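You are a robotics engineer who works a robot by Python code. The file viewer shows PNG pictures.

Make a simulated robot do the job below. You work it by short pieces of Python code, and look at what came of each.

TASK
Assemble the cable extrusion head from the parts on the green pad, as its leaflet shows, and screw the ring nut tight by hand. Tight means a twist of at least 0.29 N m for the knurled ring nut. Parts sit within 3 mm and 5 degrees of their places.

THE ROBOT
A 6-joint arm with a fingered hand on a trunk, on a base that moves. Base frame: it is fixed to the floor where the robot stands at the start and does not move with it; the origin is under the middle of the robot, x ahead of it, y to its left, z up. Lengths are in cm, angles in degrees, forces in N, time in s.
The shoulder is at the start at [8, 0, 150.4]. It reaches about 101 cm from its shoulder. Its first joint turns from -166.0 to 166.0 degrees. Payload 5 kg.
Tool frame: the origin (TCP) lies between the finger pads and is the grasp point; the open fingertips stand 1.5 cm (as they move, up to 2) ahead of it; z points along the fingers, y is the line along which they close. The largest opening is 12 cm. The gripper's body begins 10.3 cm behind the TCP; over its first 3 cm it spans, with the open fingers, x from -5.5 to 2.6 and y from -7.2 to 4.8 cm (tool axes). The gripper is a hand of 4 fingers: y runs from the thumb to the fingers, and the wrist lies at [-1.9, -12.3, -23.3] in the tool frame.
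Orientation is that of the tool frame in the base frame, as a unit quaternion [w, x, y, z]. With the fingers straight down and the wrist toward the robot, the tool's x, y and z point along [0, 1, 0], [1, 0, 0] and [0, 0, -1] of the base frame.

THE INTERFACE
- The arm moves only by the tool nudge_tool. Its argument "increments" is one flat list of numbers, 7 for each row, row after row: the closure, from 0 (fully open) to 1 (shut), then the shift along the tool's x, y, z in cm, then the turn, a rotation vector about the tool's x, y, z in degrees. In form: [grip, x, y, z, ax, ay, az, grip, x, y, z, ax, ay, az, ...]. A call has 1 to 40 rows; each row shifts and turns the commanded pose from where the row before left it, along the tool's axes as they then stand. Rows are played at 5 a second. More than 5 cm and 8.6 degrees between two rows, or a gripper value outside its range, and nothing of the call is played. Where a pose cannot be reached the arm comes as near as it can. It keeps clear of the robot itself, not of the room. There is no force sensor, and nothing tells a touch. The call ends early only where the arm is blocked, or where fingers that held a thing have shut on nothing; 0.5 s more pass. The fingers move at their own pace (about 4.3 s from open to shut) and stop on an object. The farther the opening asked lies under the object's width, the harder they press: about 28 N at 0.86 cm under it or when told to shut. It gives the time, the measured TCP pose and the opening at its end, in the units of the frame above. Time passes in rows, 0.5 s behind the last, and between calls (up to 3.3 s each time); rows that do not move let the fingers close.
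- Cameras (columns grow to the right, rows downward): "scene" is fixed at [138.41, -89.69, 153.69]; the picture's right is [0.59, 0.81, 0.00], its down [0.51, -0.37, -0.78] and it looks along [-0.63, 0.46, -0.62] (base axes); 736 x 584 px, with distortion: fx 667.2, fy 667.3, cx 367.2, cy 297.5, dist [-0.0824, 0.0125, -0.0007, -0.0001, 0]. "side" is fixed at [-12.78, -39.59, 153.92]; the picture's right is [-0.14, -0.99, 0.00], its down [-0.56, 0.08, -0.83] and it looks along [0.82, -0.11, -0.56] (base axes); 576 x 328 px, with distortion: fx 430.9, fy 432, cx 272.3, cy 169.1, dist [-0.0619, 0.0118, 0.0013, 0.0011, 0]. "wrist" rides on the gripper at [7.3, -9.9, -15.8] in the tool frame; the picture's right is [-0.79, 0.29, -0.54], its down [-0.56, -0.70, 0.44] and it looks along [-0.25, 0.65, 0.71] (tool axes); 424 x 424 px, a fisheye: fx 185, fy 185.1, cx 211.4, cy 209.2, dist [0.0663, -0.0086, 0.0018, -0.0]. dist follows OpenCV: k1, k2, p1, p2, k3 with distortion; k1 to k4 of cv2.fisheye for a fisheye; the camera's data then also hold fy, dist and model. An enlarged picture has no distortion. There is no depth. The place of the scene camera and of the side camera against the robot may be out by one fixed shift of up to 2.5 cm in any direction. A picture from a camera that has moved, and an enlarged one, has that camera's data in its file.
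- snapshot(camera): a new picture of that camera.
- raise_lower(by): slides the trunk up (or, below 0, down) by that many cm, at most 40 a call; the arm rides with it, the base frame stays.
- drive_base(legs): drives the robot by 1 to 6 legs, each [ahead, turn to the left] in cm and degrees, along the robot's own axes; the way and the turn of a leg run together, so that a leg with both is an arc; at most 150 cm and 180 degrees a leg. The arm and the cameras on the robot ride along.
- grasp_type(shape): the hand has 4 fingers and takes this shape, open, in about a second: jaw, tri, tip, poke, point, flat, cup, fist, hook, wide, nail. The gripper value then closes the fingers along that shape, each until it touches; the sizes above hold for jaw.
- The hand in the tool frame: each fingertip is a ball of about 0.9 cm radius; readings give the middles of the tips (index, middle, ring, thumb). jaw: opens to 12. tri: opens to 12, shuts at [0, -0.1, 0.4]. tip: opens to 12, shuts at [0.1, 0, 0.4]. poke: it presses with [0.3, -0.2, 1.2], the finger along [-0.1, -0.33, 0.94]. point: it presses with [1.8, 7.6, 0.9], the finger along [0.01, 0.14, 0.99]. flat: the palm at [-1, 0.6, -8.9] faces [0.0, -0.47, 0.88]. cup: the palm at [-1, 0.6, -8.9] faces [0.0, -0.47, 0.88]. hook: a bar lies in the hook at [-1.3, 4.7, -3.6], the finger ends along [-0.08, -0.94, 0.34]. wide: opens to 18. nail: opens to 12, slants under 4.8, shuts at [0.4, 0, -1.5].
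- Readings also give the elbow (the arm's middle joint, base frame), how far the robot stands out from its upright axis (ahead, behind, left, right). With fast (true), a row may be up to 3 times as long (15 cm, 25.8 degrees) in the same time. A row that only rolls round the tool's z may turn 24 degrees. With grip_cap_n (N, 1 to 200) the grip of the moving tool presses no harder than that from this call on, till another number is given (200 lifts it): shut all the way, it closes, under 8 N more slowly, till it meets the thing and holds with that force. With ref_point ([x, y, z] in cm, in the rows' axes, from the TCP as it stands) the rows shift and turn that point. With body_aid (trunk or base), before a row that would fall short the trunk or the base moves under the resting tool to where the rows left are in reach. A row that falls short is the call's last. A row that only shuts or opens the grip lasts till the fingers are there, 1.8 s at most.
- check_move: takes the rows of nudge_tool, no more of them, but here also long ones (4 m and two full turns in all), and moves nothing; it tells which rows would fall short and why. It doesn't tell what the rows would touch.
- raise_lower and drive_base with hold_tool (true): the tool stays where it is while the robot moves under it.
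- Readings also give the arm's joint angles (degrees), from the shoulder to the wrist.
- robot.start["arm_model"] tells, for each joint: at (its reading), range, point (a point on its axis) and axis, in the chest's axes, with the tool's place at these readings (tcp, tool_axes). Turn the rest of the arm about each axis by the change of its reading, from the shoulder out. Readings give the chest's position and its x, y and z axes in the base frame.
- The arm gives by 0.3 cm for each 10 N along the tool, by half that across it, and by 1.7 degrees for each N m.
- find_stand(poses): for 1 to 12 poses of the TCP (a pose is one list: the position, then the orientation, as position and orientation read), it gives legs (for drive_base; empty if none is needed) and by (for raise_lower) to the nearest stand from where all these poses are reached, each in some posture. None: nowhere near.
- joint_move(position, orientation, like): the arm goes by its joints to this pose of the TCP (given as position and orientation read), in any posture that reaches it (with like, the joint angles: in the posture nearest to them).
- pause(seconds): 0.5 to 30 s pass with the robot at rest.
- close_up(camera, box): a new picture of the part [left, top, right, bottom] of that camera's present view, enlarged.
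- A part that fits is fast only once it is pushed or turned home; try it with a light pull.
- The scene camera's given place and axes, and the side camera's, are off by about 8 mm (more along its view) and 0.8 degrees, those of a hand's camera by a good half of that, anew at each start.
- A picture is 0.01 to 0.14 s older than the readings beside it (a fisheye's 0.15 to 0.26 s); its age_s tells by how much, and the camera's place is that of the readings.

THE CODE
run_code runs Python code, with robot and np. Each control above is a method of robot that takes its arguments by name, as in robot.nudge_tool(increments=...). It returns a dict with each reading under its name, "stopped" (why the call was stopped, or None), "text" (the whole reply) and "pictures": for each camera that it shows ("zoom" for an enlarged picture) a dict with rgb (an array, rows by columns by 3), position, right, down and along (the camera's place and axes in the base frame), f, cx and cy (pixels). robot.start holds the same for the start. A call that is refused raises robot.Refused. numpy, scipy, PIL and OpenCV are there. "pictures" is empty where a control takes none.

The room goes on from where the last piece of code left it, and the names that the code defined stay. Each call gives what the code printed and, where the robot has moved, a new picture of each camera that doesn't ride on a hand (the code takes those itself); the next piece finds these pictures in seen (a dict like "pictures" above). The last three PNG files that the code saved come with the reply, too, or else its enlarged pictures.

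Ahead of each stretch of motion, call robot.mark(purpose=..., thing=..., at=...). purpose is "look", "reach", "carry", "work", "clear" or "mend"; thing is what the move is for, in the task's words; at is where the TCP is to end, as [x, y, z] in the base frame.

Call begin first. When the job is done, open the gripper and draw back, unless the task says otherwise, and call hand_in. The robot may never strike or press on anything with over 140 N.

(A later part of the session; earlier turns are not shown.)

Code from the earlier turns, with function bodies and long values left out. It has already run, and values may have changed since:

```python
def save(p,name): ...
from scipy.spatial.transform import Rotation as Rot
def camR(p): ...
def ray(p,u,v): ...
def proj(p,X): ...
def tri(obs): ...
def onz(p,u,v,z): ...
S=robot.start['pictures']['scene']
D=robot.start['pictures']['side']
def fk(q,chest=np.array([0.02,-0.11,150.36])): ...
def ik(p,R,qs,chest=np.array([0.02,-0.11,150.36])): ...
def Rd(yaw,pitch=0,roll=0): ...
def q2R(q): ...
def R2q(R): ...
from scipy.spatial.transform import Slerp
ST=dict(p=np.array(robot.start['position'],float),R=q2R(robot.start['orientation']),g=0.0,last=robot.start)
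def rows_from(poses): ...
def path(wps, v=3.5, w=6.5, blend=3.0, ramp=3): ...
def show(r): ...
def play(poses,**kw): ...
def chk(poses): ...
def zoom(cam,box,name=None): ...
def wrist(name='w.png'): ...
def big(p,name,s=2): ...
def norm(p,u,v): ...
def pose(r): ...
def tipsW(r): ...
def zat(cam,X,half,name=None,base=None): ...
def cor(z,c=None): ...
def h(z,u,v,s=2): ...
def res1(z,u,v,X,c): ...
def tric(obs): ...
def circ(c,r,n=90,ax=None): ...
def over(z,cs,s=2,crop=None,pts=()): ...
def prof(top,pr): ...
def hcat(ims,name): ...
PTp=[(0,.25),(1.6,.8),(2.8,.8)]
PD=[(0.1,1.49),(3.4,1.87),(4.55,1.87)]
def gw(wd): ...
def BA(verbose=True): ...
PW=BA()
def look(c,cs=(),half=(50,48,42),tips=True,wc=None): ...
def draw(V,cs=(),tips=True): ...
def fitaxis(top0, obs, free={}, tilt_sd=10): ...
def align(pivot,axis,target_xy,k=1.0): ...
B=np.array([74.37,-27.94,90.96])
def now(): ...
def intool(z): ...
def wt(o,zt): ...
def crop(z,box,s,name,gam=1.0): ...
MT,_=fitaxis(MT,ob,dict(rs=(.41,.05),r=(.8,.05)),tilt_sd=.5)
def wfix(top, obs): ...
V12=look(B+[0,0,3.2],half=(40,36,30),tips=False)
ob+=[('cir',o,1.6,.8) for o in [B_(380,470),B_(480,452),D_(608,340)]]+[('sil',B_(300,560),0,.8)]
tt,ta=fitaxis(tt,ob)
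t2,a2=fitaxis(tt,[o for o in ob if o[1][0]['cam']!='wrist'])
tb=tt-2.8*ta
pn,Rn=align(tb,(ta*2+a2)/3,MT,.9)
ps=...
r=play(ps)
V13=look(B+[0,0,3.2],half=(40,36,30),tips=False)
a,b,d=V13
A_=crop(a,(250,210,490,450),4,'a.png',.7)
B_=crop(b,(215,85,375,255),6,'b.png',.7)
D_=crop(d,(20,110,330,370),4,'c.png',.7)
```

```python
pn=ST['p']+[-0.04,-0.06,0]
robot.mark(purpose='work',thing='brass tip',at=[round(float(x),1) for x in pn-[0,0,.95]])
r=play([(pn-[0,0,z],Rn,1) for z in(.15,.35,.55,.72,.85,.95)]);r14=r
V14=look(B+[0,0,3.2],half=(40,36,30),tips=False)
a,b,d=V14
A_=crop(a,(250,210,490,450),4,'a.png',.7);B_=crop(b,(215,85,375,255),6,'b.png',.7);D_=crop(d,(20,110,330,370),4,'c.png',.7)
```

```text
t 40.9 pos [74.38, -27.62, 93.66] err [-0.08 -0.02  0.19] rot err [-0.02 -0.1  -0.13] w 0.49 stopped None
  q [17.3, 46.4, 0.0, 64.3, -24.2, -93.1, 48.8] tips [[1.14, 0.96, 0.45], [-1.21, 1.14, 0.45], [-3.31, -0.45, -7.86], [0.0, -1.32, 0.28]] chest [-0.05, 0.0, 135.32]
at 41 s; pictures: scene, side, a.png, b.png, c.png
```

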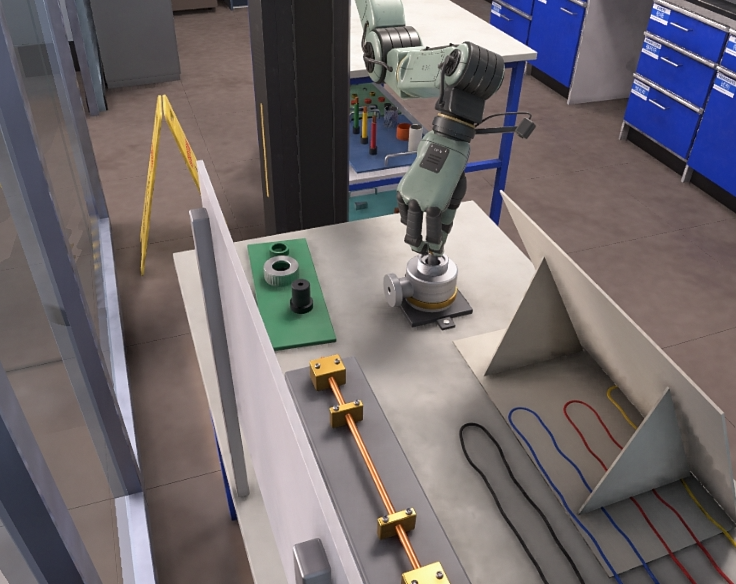

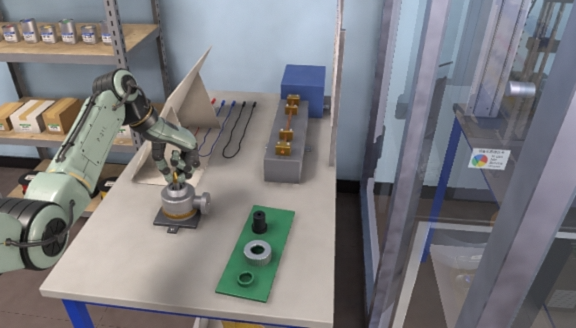

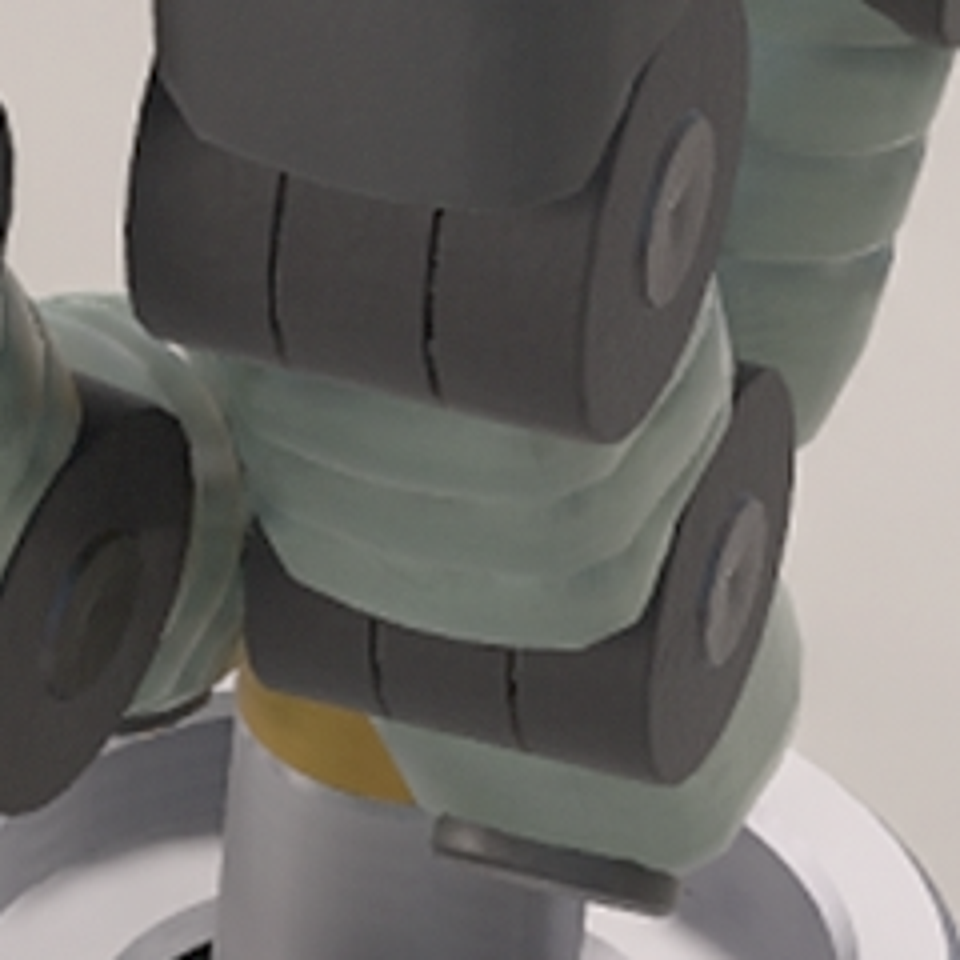

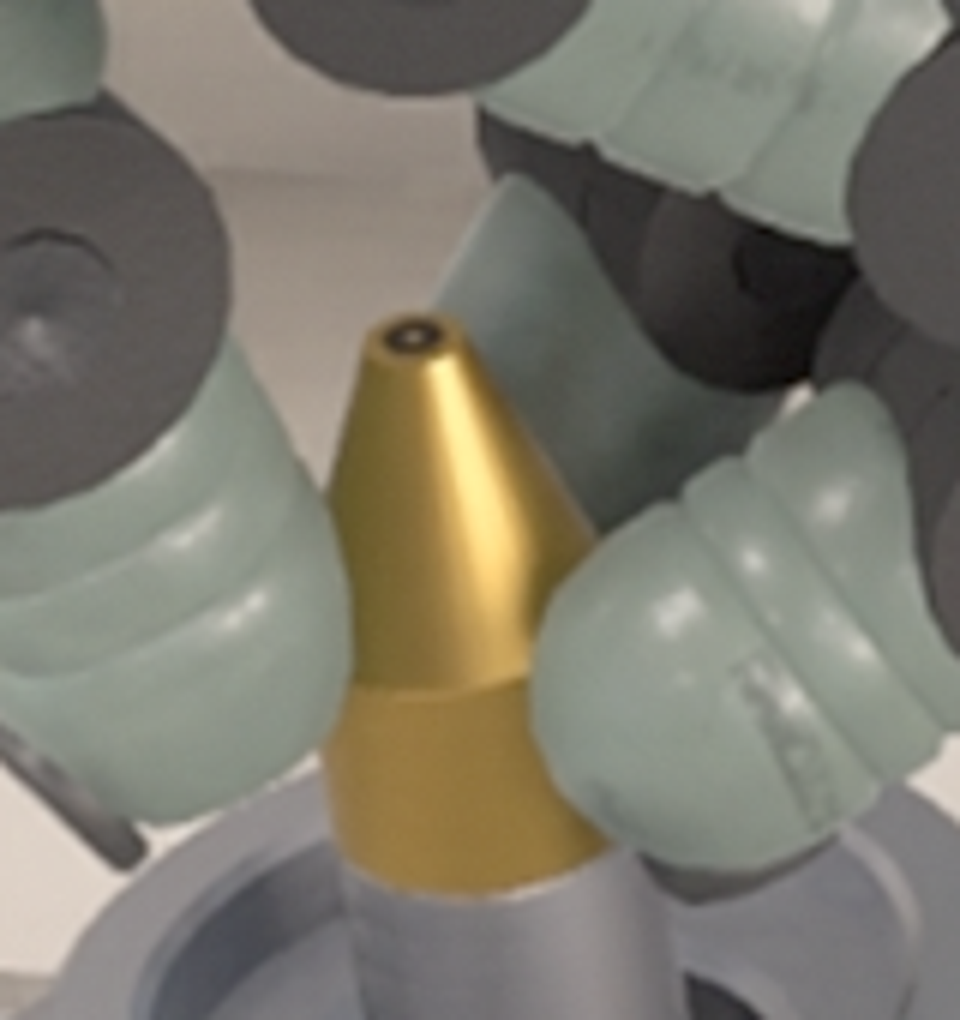

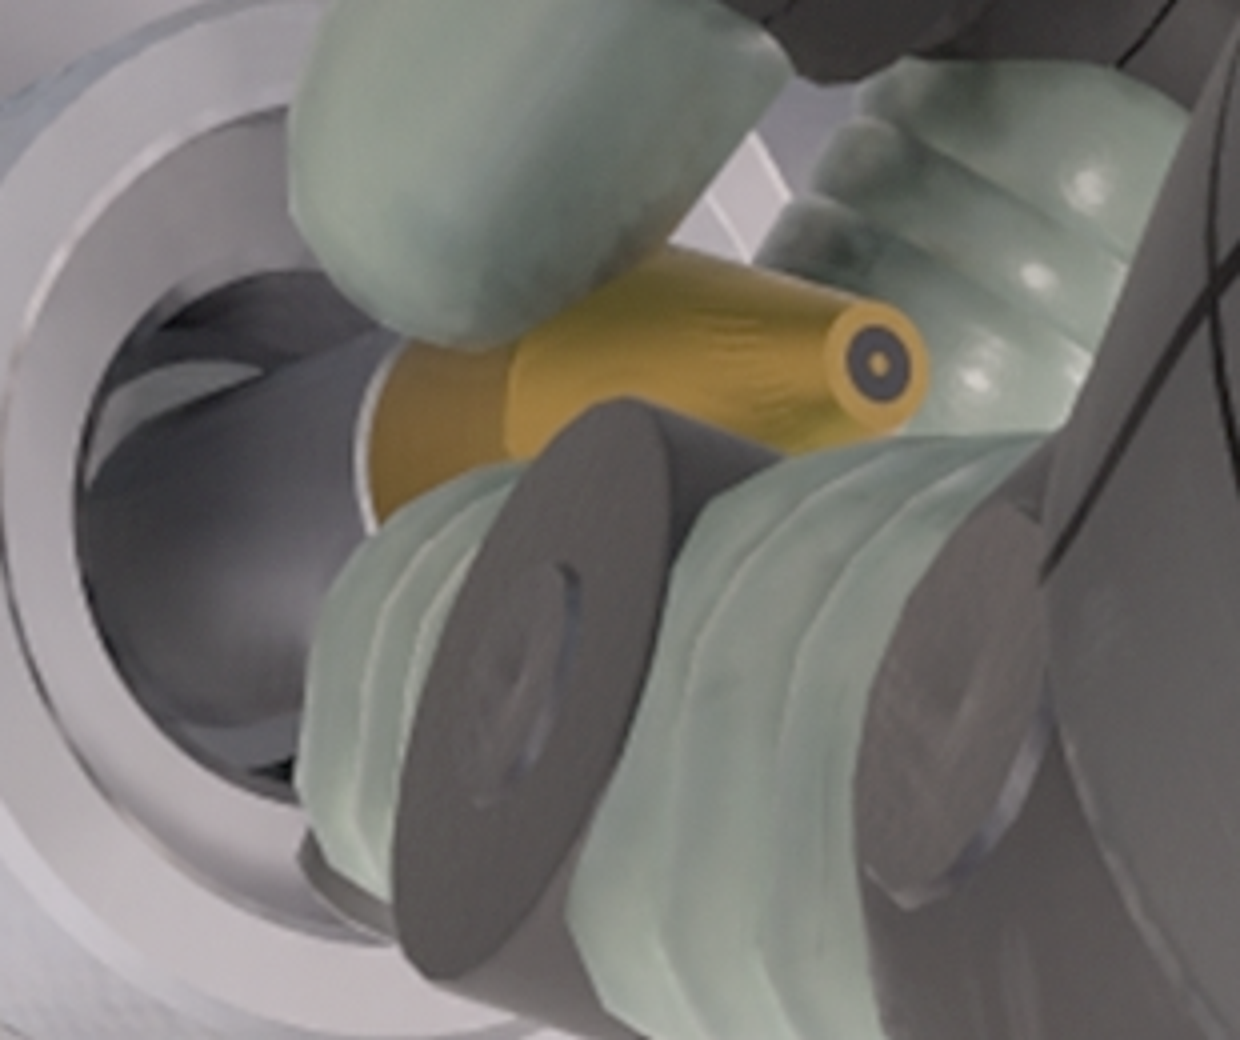

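```python
DP=PW['die'].copy();Rt=Rd(-62)
ph=np.array([DP[0],DP[1],90.0])-Rt@[-0.05,0.13,0]
p0=ST['p'].copy()
robot.mark(purpose='clear',thing='brass tip',at=[round(float(x),1) for x in p0+[0,0,4]])
ps=[(p0+[0,0,z],Rn,gw(w_)) for z,w_ in[(.12,1.3),(.24,1.8),(.3,2.3),(.4,2.8),(.7,3.3),(1.4,3.8),(2.4,4.2),(3.4,4.5),(4.2,4.7)]]
r=play(ps)
sB=zat('scene',B+[0,0,2],40,base=cor(S));dB=zat('side',B+[0,0,2],36,base=cor(D))
robot.mark(purpose='reach',thing='black die',at=[round(float(ph[0]),1),round(float(ph[1]),1),87.0])
ps=path([(p0+[-1.8,-4.0,4.5],Rd(-70),gw(5),2.5),(ph+[0.8,1.6,4.0],Rt,gw(5),3.2),(ph,Rt,gw(5),2)])
r=play(ps);r15=r
V15=look(DP,prof(DP,PD),half=(50,48,42),wc=DP)
hcat([over(sB,prof(B+[0,0,3.98],PTp),1,crop=[200,50,536,480]),over(dB,prof(B+[0,0,3.98],PTp),2,crop=[180,0,400,326]),over(V15[1],prof(DP,PD),2,crop=[150,0,426,326],pts=tipsW(r)[[0,1,3]])],'b.png')
```

```text
t 43.5 pos [74.4, -27.8, 97.48] err [-0.06 -0.2  -0.19] rot err [-0.02 -0.1  -0.24] w 4.6 stopped None
  q [17.5, 48.2, 0.0, 67.4, -24.3, -97.7, 46.6] tips [[1.19, 3.3, 0.5], [-1.07, 3.21, 0.51], [-3.31, -0.89, -6.62], [0.04, -3.4, 0.35]] chest [0.02, -0.02, 135.31]
t 46.3 pos [64.7, -46.68, 89.97] err [ 0.09  0.09 -0.03] rot err [ 0.22  0.06 -0.35] w 4.99 stopped None
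  q [36.9, 38.0, 0.0, 71.4, -15.1, -75.7, 24.2] tips [[1.1, 3.39, 0.55], [-1.1, 3.44, 0.49], [-3.31, -0.89, -6.62], [0.04, -3.52, 0.33]] chest [0.01, -0.03, 135.31]
at 46 s; pictures: scene, side, a.png, c.png, b.png
```

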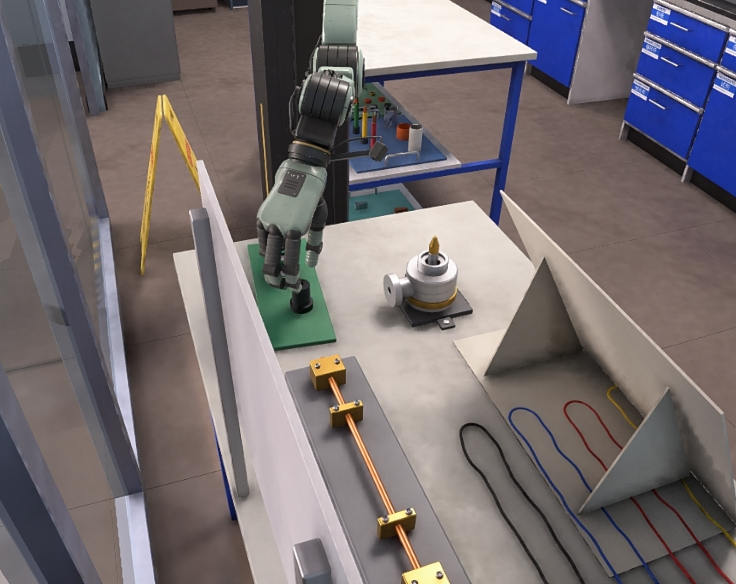

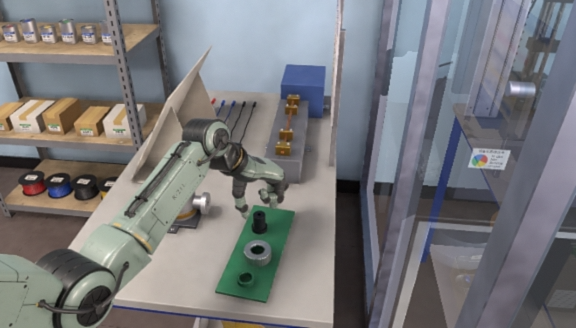

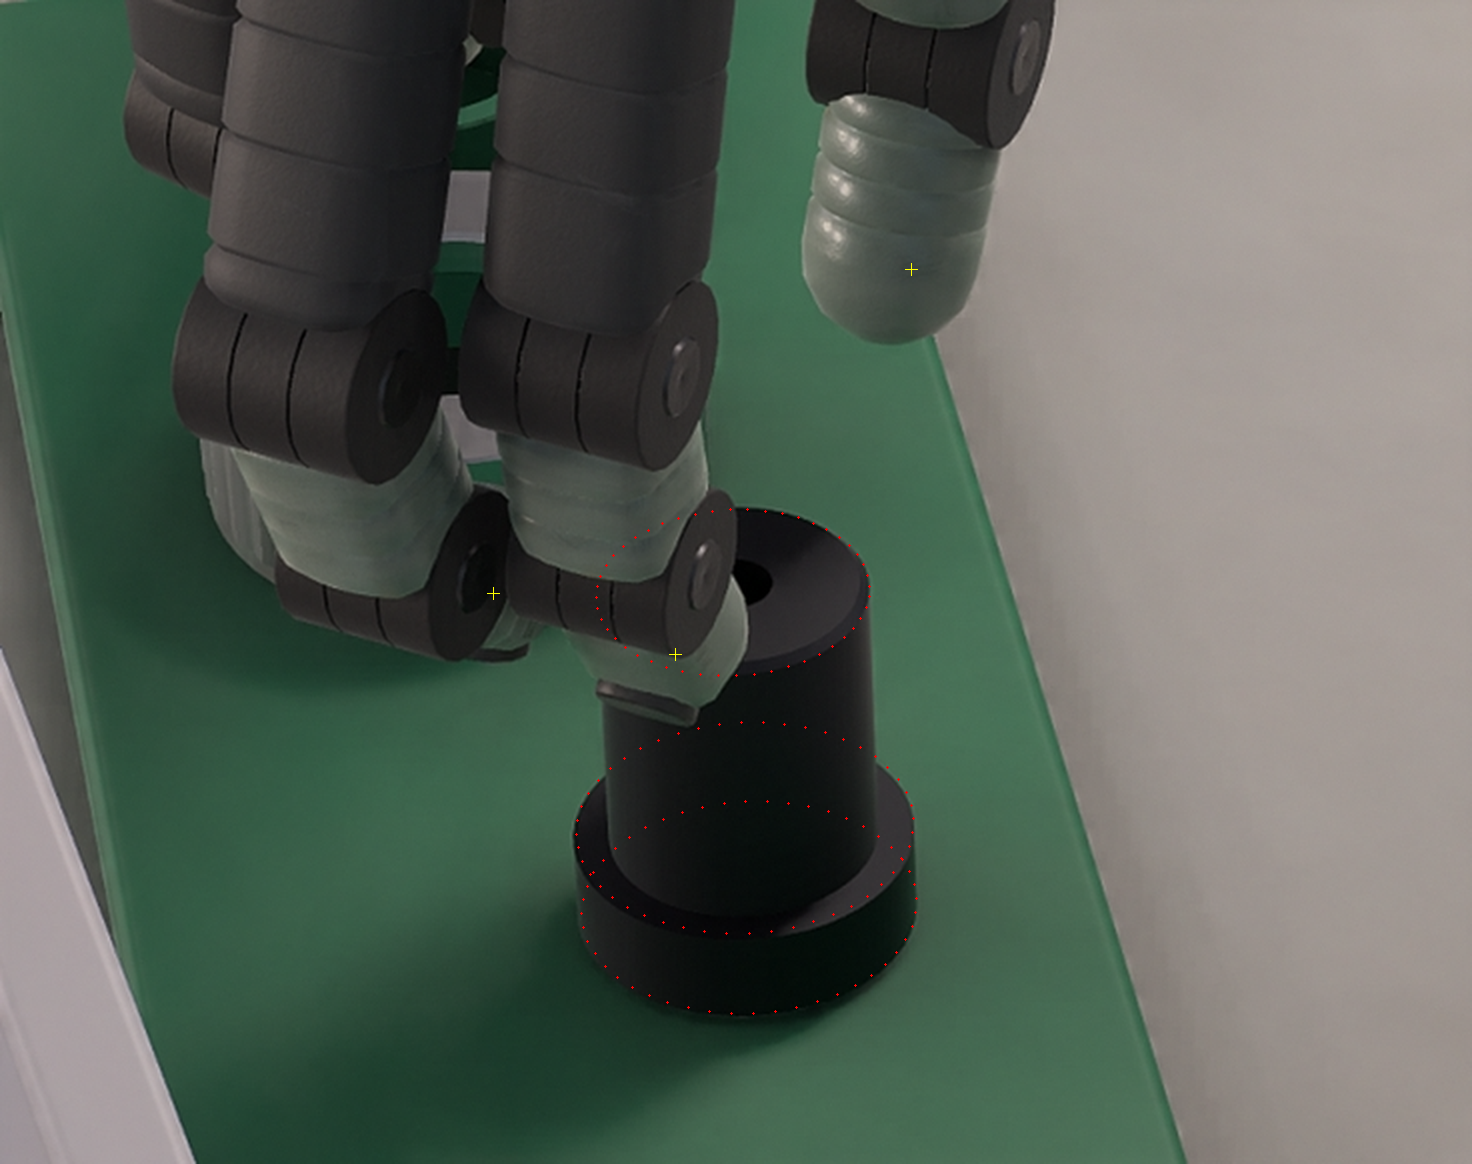

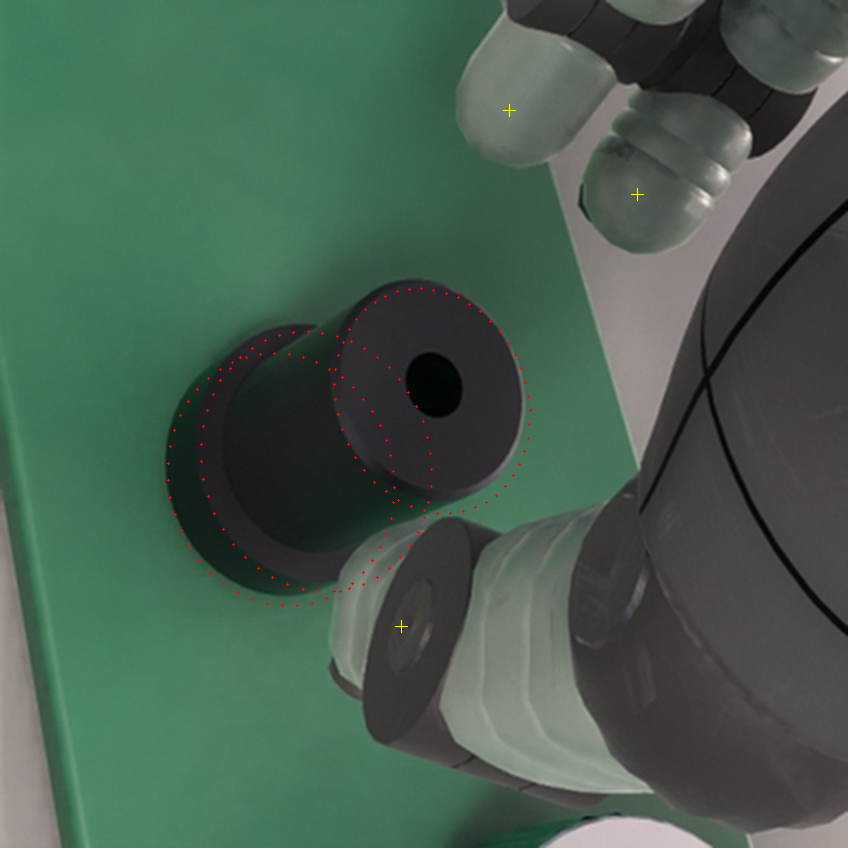

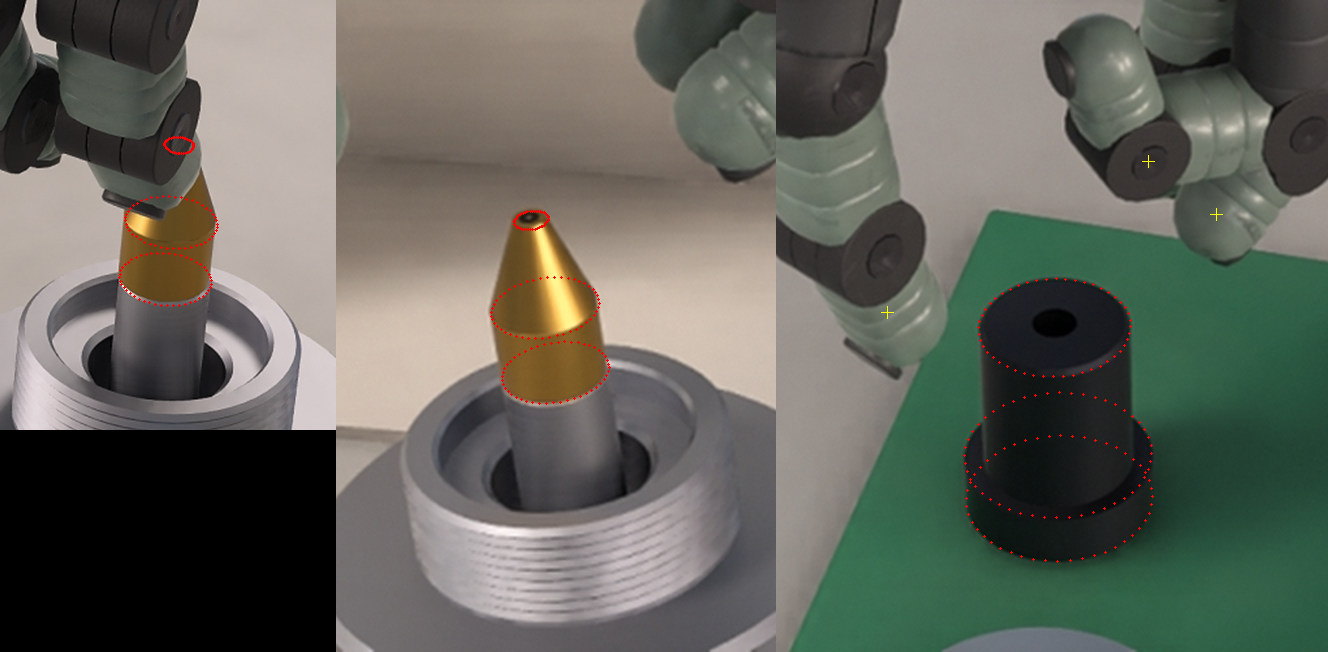

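```python
e=wt(h(V15[2],434,385),2.3);print(e)
pg=ST['p']+Rt@np.clip([e[0]+0.03,e[1]-0.13,0],-.15,.15);pg[2]=86.9
ps=path([(pg,Rt,gw(3.9))],v=1.1,ramp=2)+[(pg,Rt,1.0),(pg,Rt,1.0)]
r=play(ps,grip_cap_n=12);r16=r
V16=look(DP-[0,0,1.5],prof(DP,PD),half=(50,48,42))
```

```text
[-0.08  0.23  2.3 ]
t 49.5 pos [64.63, -46.93, 86.89] err [ 0.02 -0.04 -0.01] rot err [ 0.11  0.03 -0.24] w 2.06 stopped None
  q [37.1, 37.2, 0.0, 67.7, -15.3, -71.2, 25.3] tips [[1.09, 1.85, 0.46], [-1.03, 1.82, 0.47], [-3.3, -0.71, -7.4], [0.05, -2.22, 0.31]] chest [0.03, -0.03, 135.31]
at 49 s; pictures: scene, side, a.png, b.png, c.png
```

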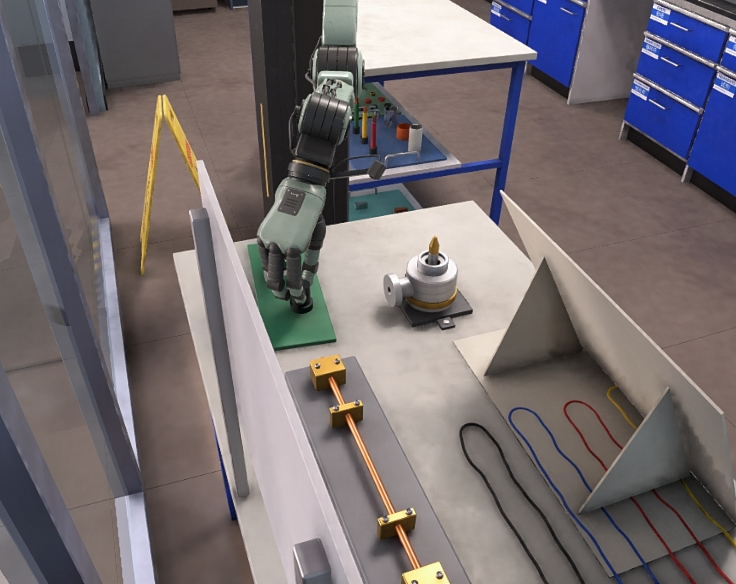

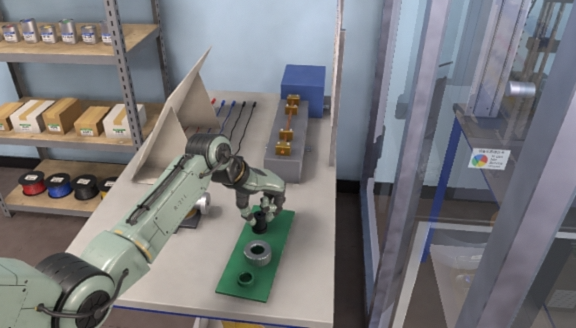

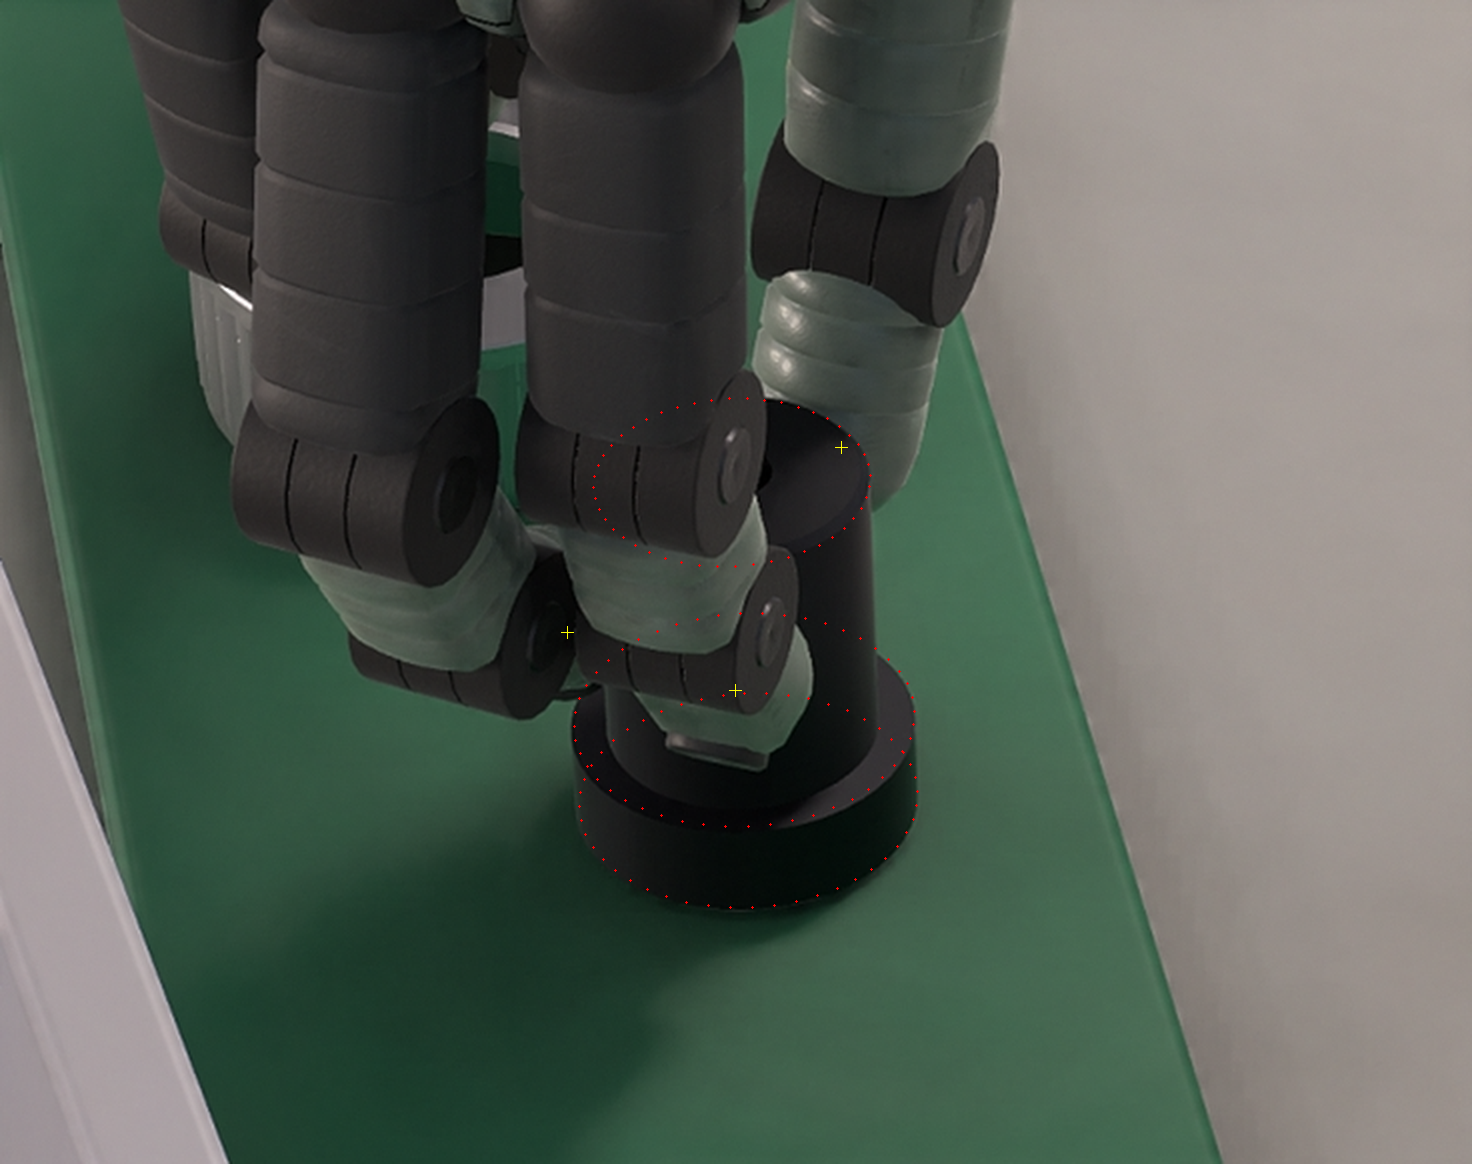

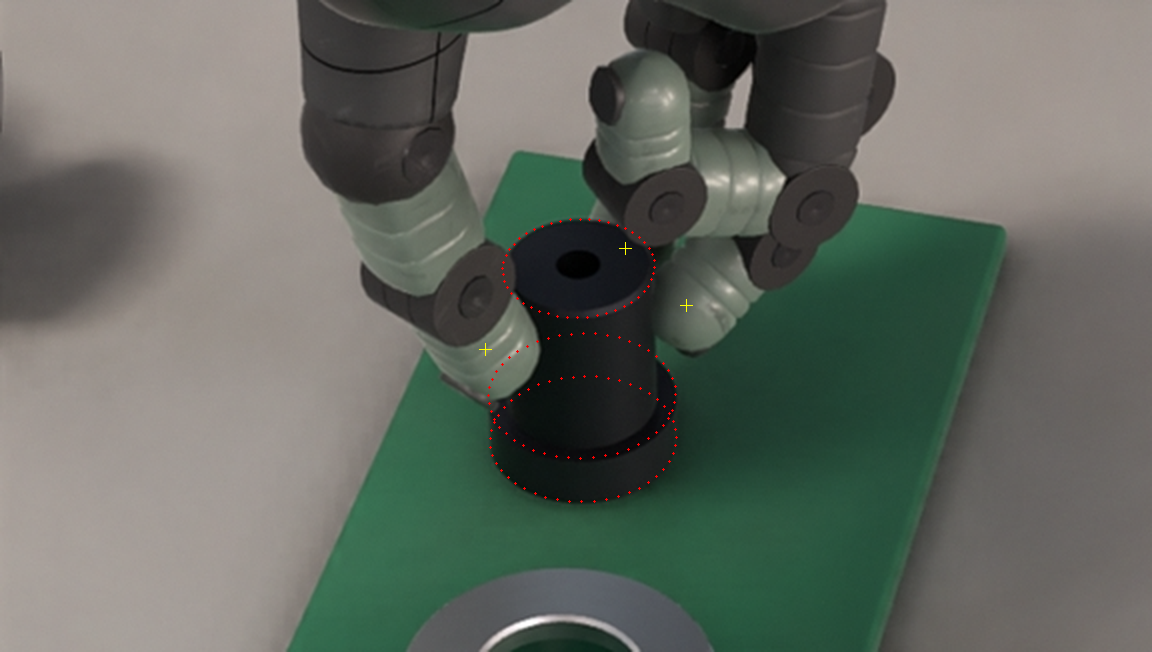

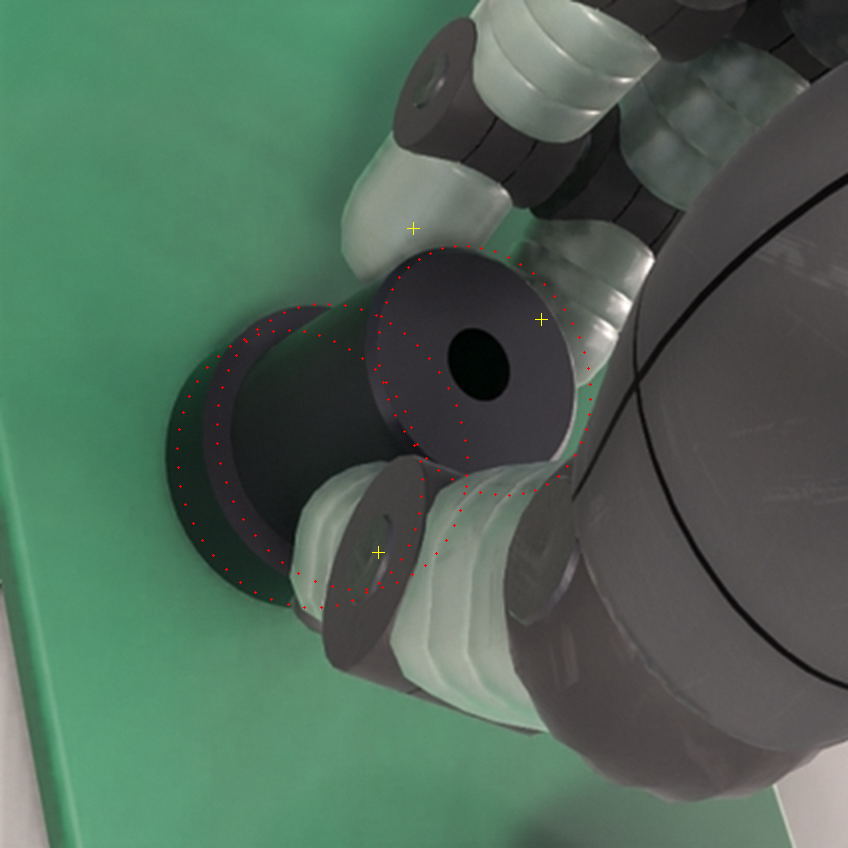

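```python
R=Rd(-66)
pt=np.array([B[0],B[1],99.2])-R@[-0.03,0.1,0]
robot.mark(purpose='carry',thing='black die',at=[round(float(pt[0]),1),round(float(pt[1]),1),94.1])
ps=path([(pg+[0,0,3],Rt,1,1.1),(pg+[1.8,3.4,11],Rt,1,2.6),(pt+[-2.1,-4.2,1.4],R,1,3),(pt+[0,0,.7],R,1,1.8),(pt,R,1,.7)])
r=play(ps);r17=r
p,Rm=pose(r)
dt=p+Rm@[-0.03,0.1,-0.8]
V17=look(B+[0,0,5.2],prof(dt,PD),half=(50,48,42),tips=False)
```

```text
t 53.5 pos [74.34, -27.85, 99.03] err [-0.02 -0.01 -0.17] rot err [ 0.05 -0.22  0.1 ] w 2.0 stopped None
  q [16.3, 43.6, 0.0, 76.8, -27.5, -94.1, 41.2] tips [[1.11, 1.82, 0.53], [-1.17, 1.7, 0.42], [-3.33, -0.43, -7.83], [0.05, -2.22, 0.31]] chest [0.05, -0.03, 135.31]
at 54 s; pictures: scene, side, a.png, b.png, c.png
```

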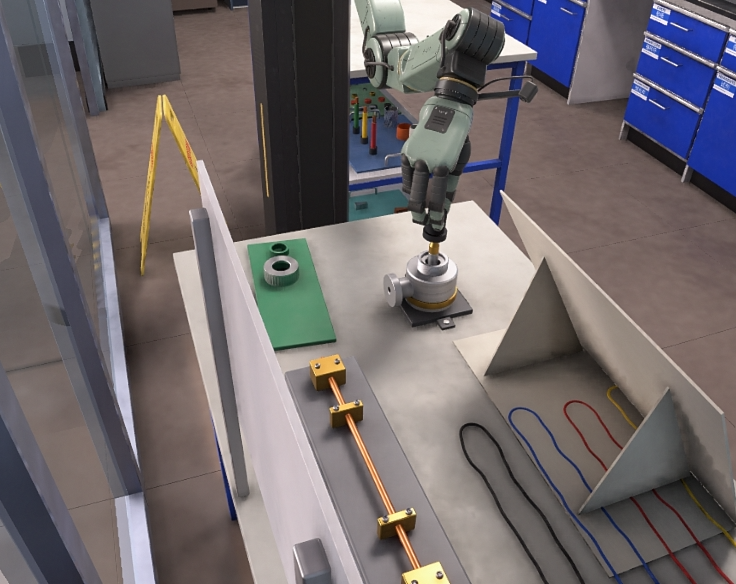

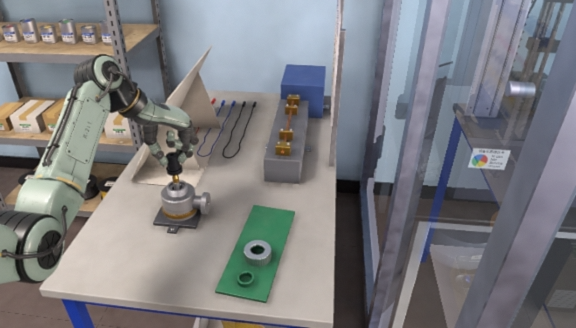

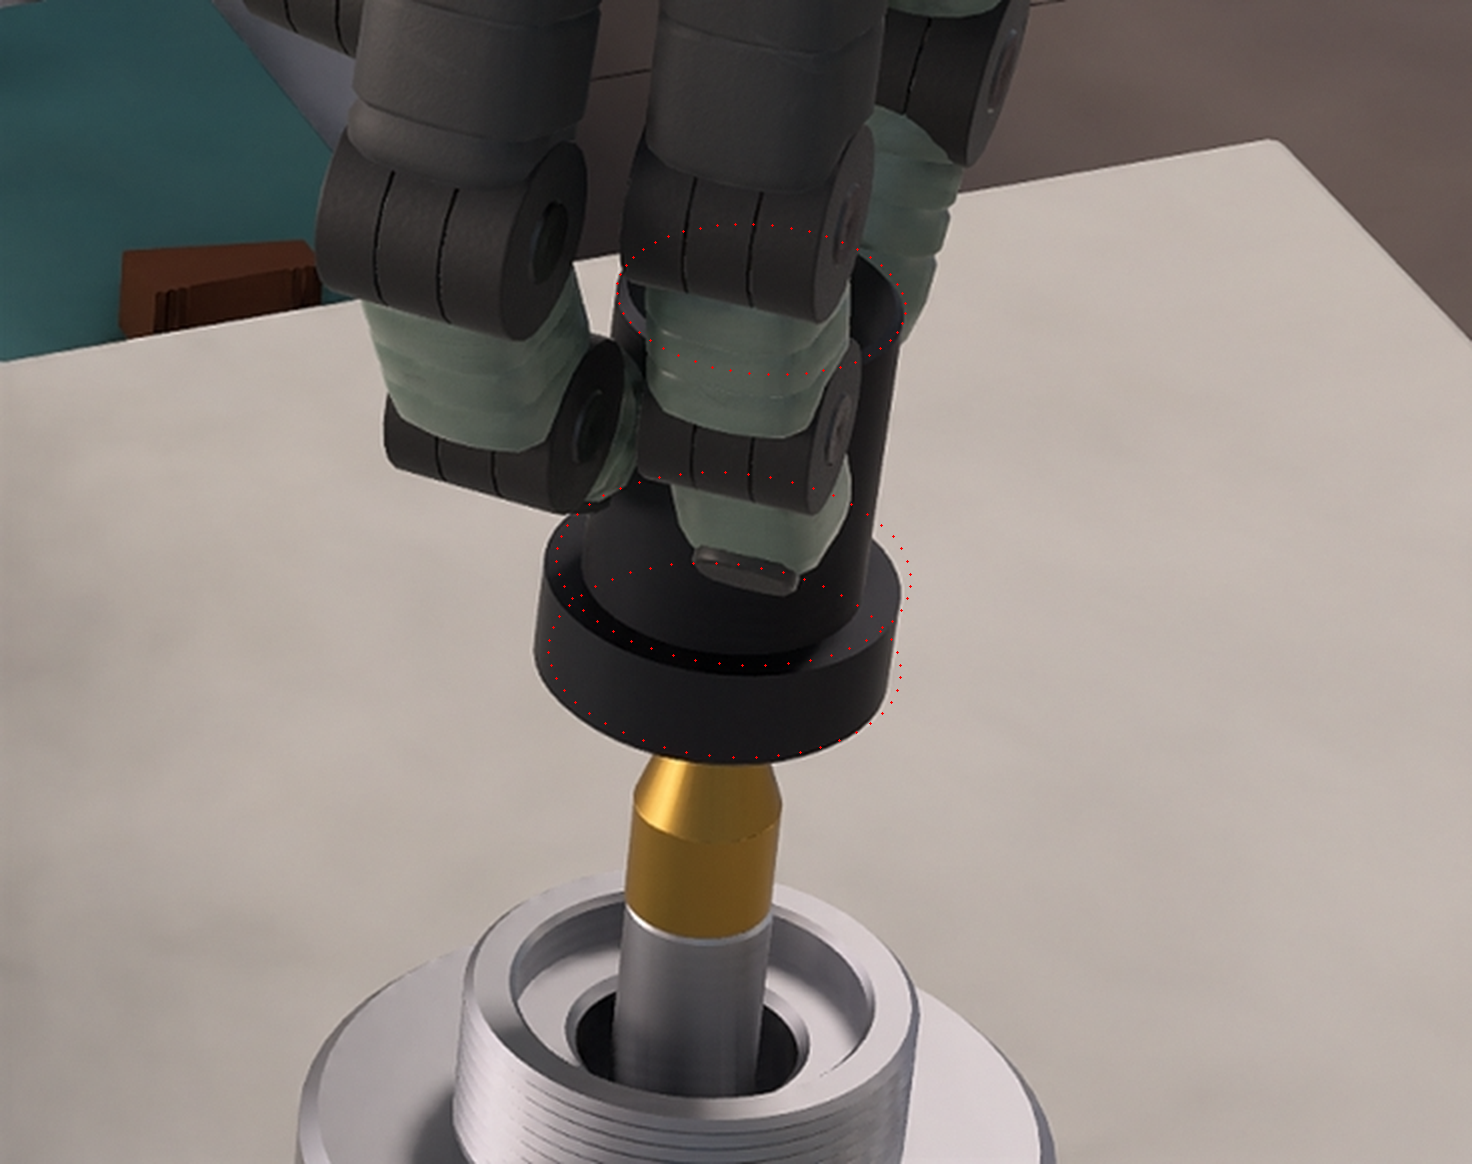

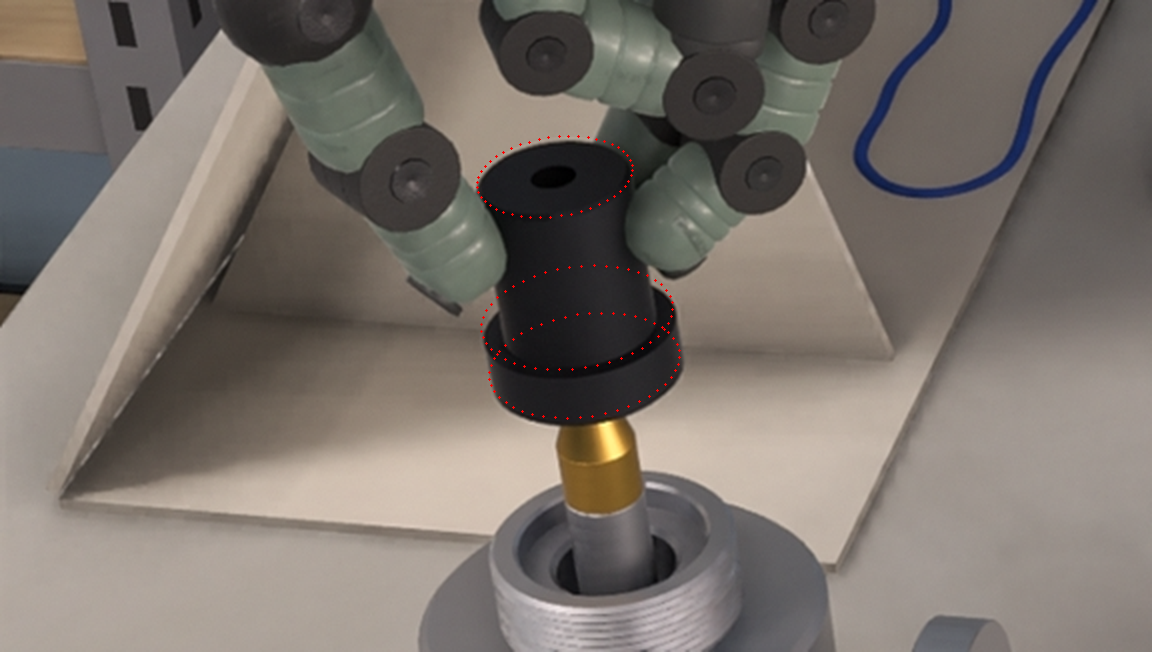

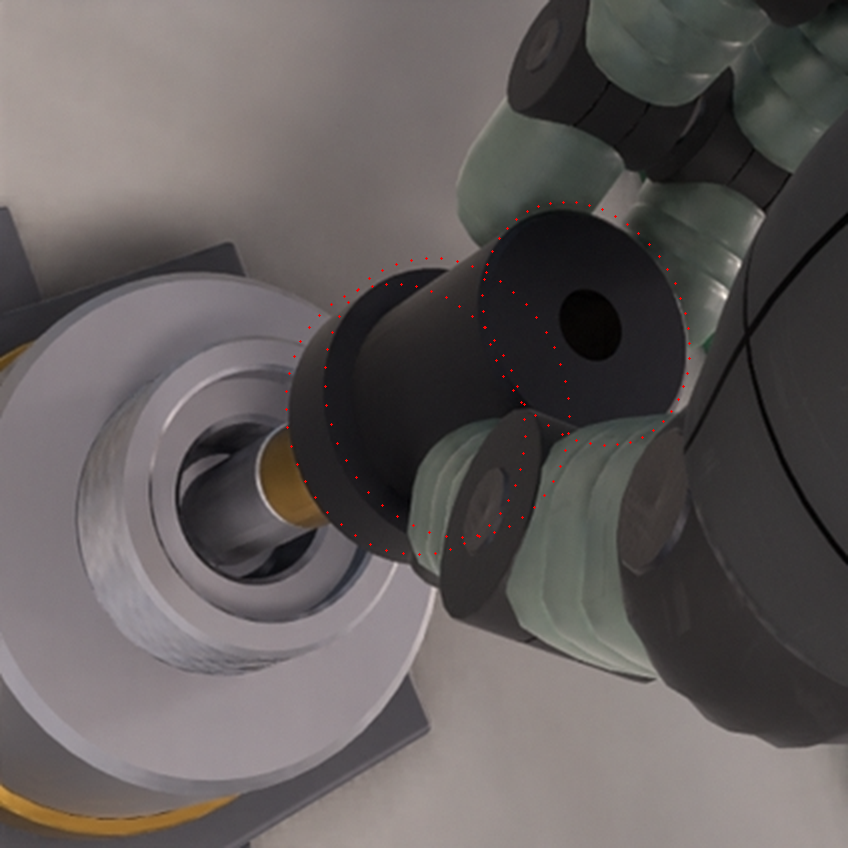

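```python
a,b,d=V17
ob=[('pt',h(b,553,177),0,0)]
ob+=[('sil',h(*o),0,'r1') for o in [(a,612,320),(a,898,350),(a,874,520),(b,497,300),(b,650,272)]]
ob+=[('sil',h(*o),0,'r2') for o in [(a,544,570),(a,535,635),(a,899,610),(a,889,680),(b,486,355),(b,491,380),(b,677,320),(b,683,355)]]
ob+=[('cir',h(*o),4.55,'r2') for o in [(a,735,765),(a,620,736),(b,570,425),(b,640,409)]]+[('cir',h(b,570,141),.08,'r1')]
dt,da=fitaxis(dt,ob,dict(r1=(1.5,.03),r2=(1.89,.03)));print(dt-4.6*da,B)
```

```text
top [ 74.31 -27.93  99.73] lean deg [0.88 1.22] {'r1': np.float64(1.49), 'r2': np.float64(1.89)} sd [0.02 0.02 0.01] [0.46 0.37] 
 res [ 0.   0.2  0.1 -0.4 -0.2 -0.  -0.4  1.1 -0.4  0.3  0.   0.1  0.1 -0.  -0.1 -0.   1.1 -2.1  0.7  0.7  0.  -0.2 -0.1  0.1  0.1 -0.   0.  -0. ]
[ 74.24 -28.02  95.13] [ 74.37 -27.94  90.96]
at 54 s; pictures: none, as the robot has not moved
```

```python
pn,Rn=align(dt-4.6*da,da,B-[0.03,0.02,0],.9)
r=play(path([(pn-[0,0,.7],Rn,1,.5),(pn-[0,0,3.8],Rn,1,.55)],ramp=2));r18=r
V18=look(B+[0,0,2],prof([B[0],B[1],dt[2]-3.8],PD),half=(44,40,40),tips=False)
```

```text
t 56.0 pos [74.36, -28.02, 95.28] err [-0.04 -0.17 -0.12] rot err [-0.01 -0.44  0.1 ] w 2.02 stopped None
  q [16.8, 41.3, 0.0, 74.7, -26.2, -89.9, 43.5] tips [[1.25, 1.79, 0.45], [-1.17, 1.7, 0.42], [-3.33, -0.43, -7.83], [0.05, -2.22, 0.31]] chest [0.05, -0.03, 135.31]
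at 56 s; pictures: scene, side, a.png, b.png, c.png
```

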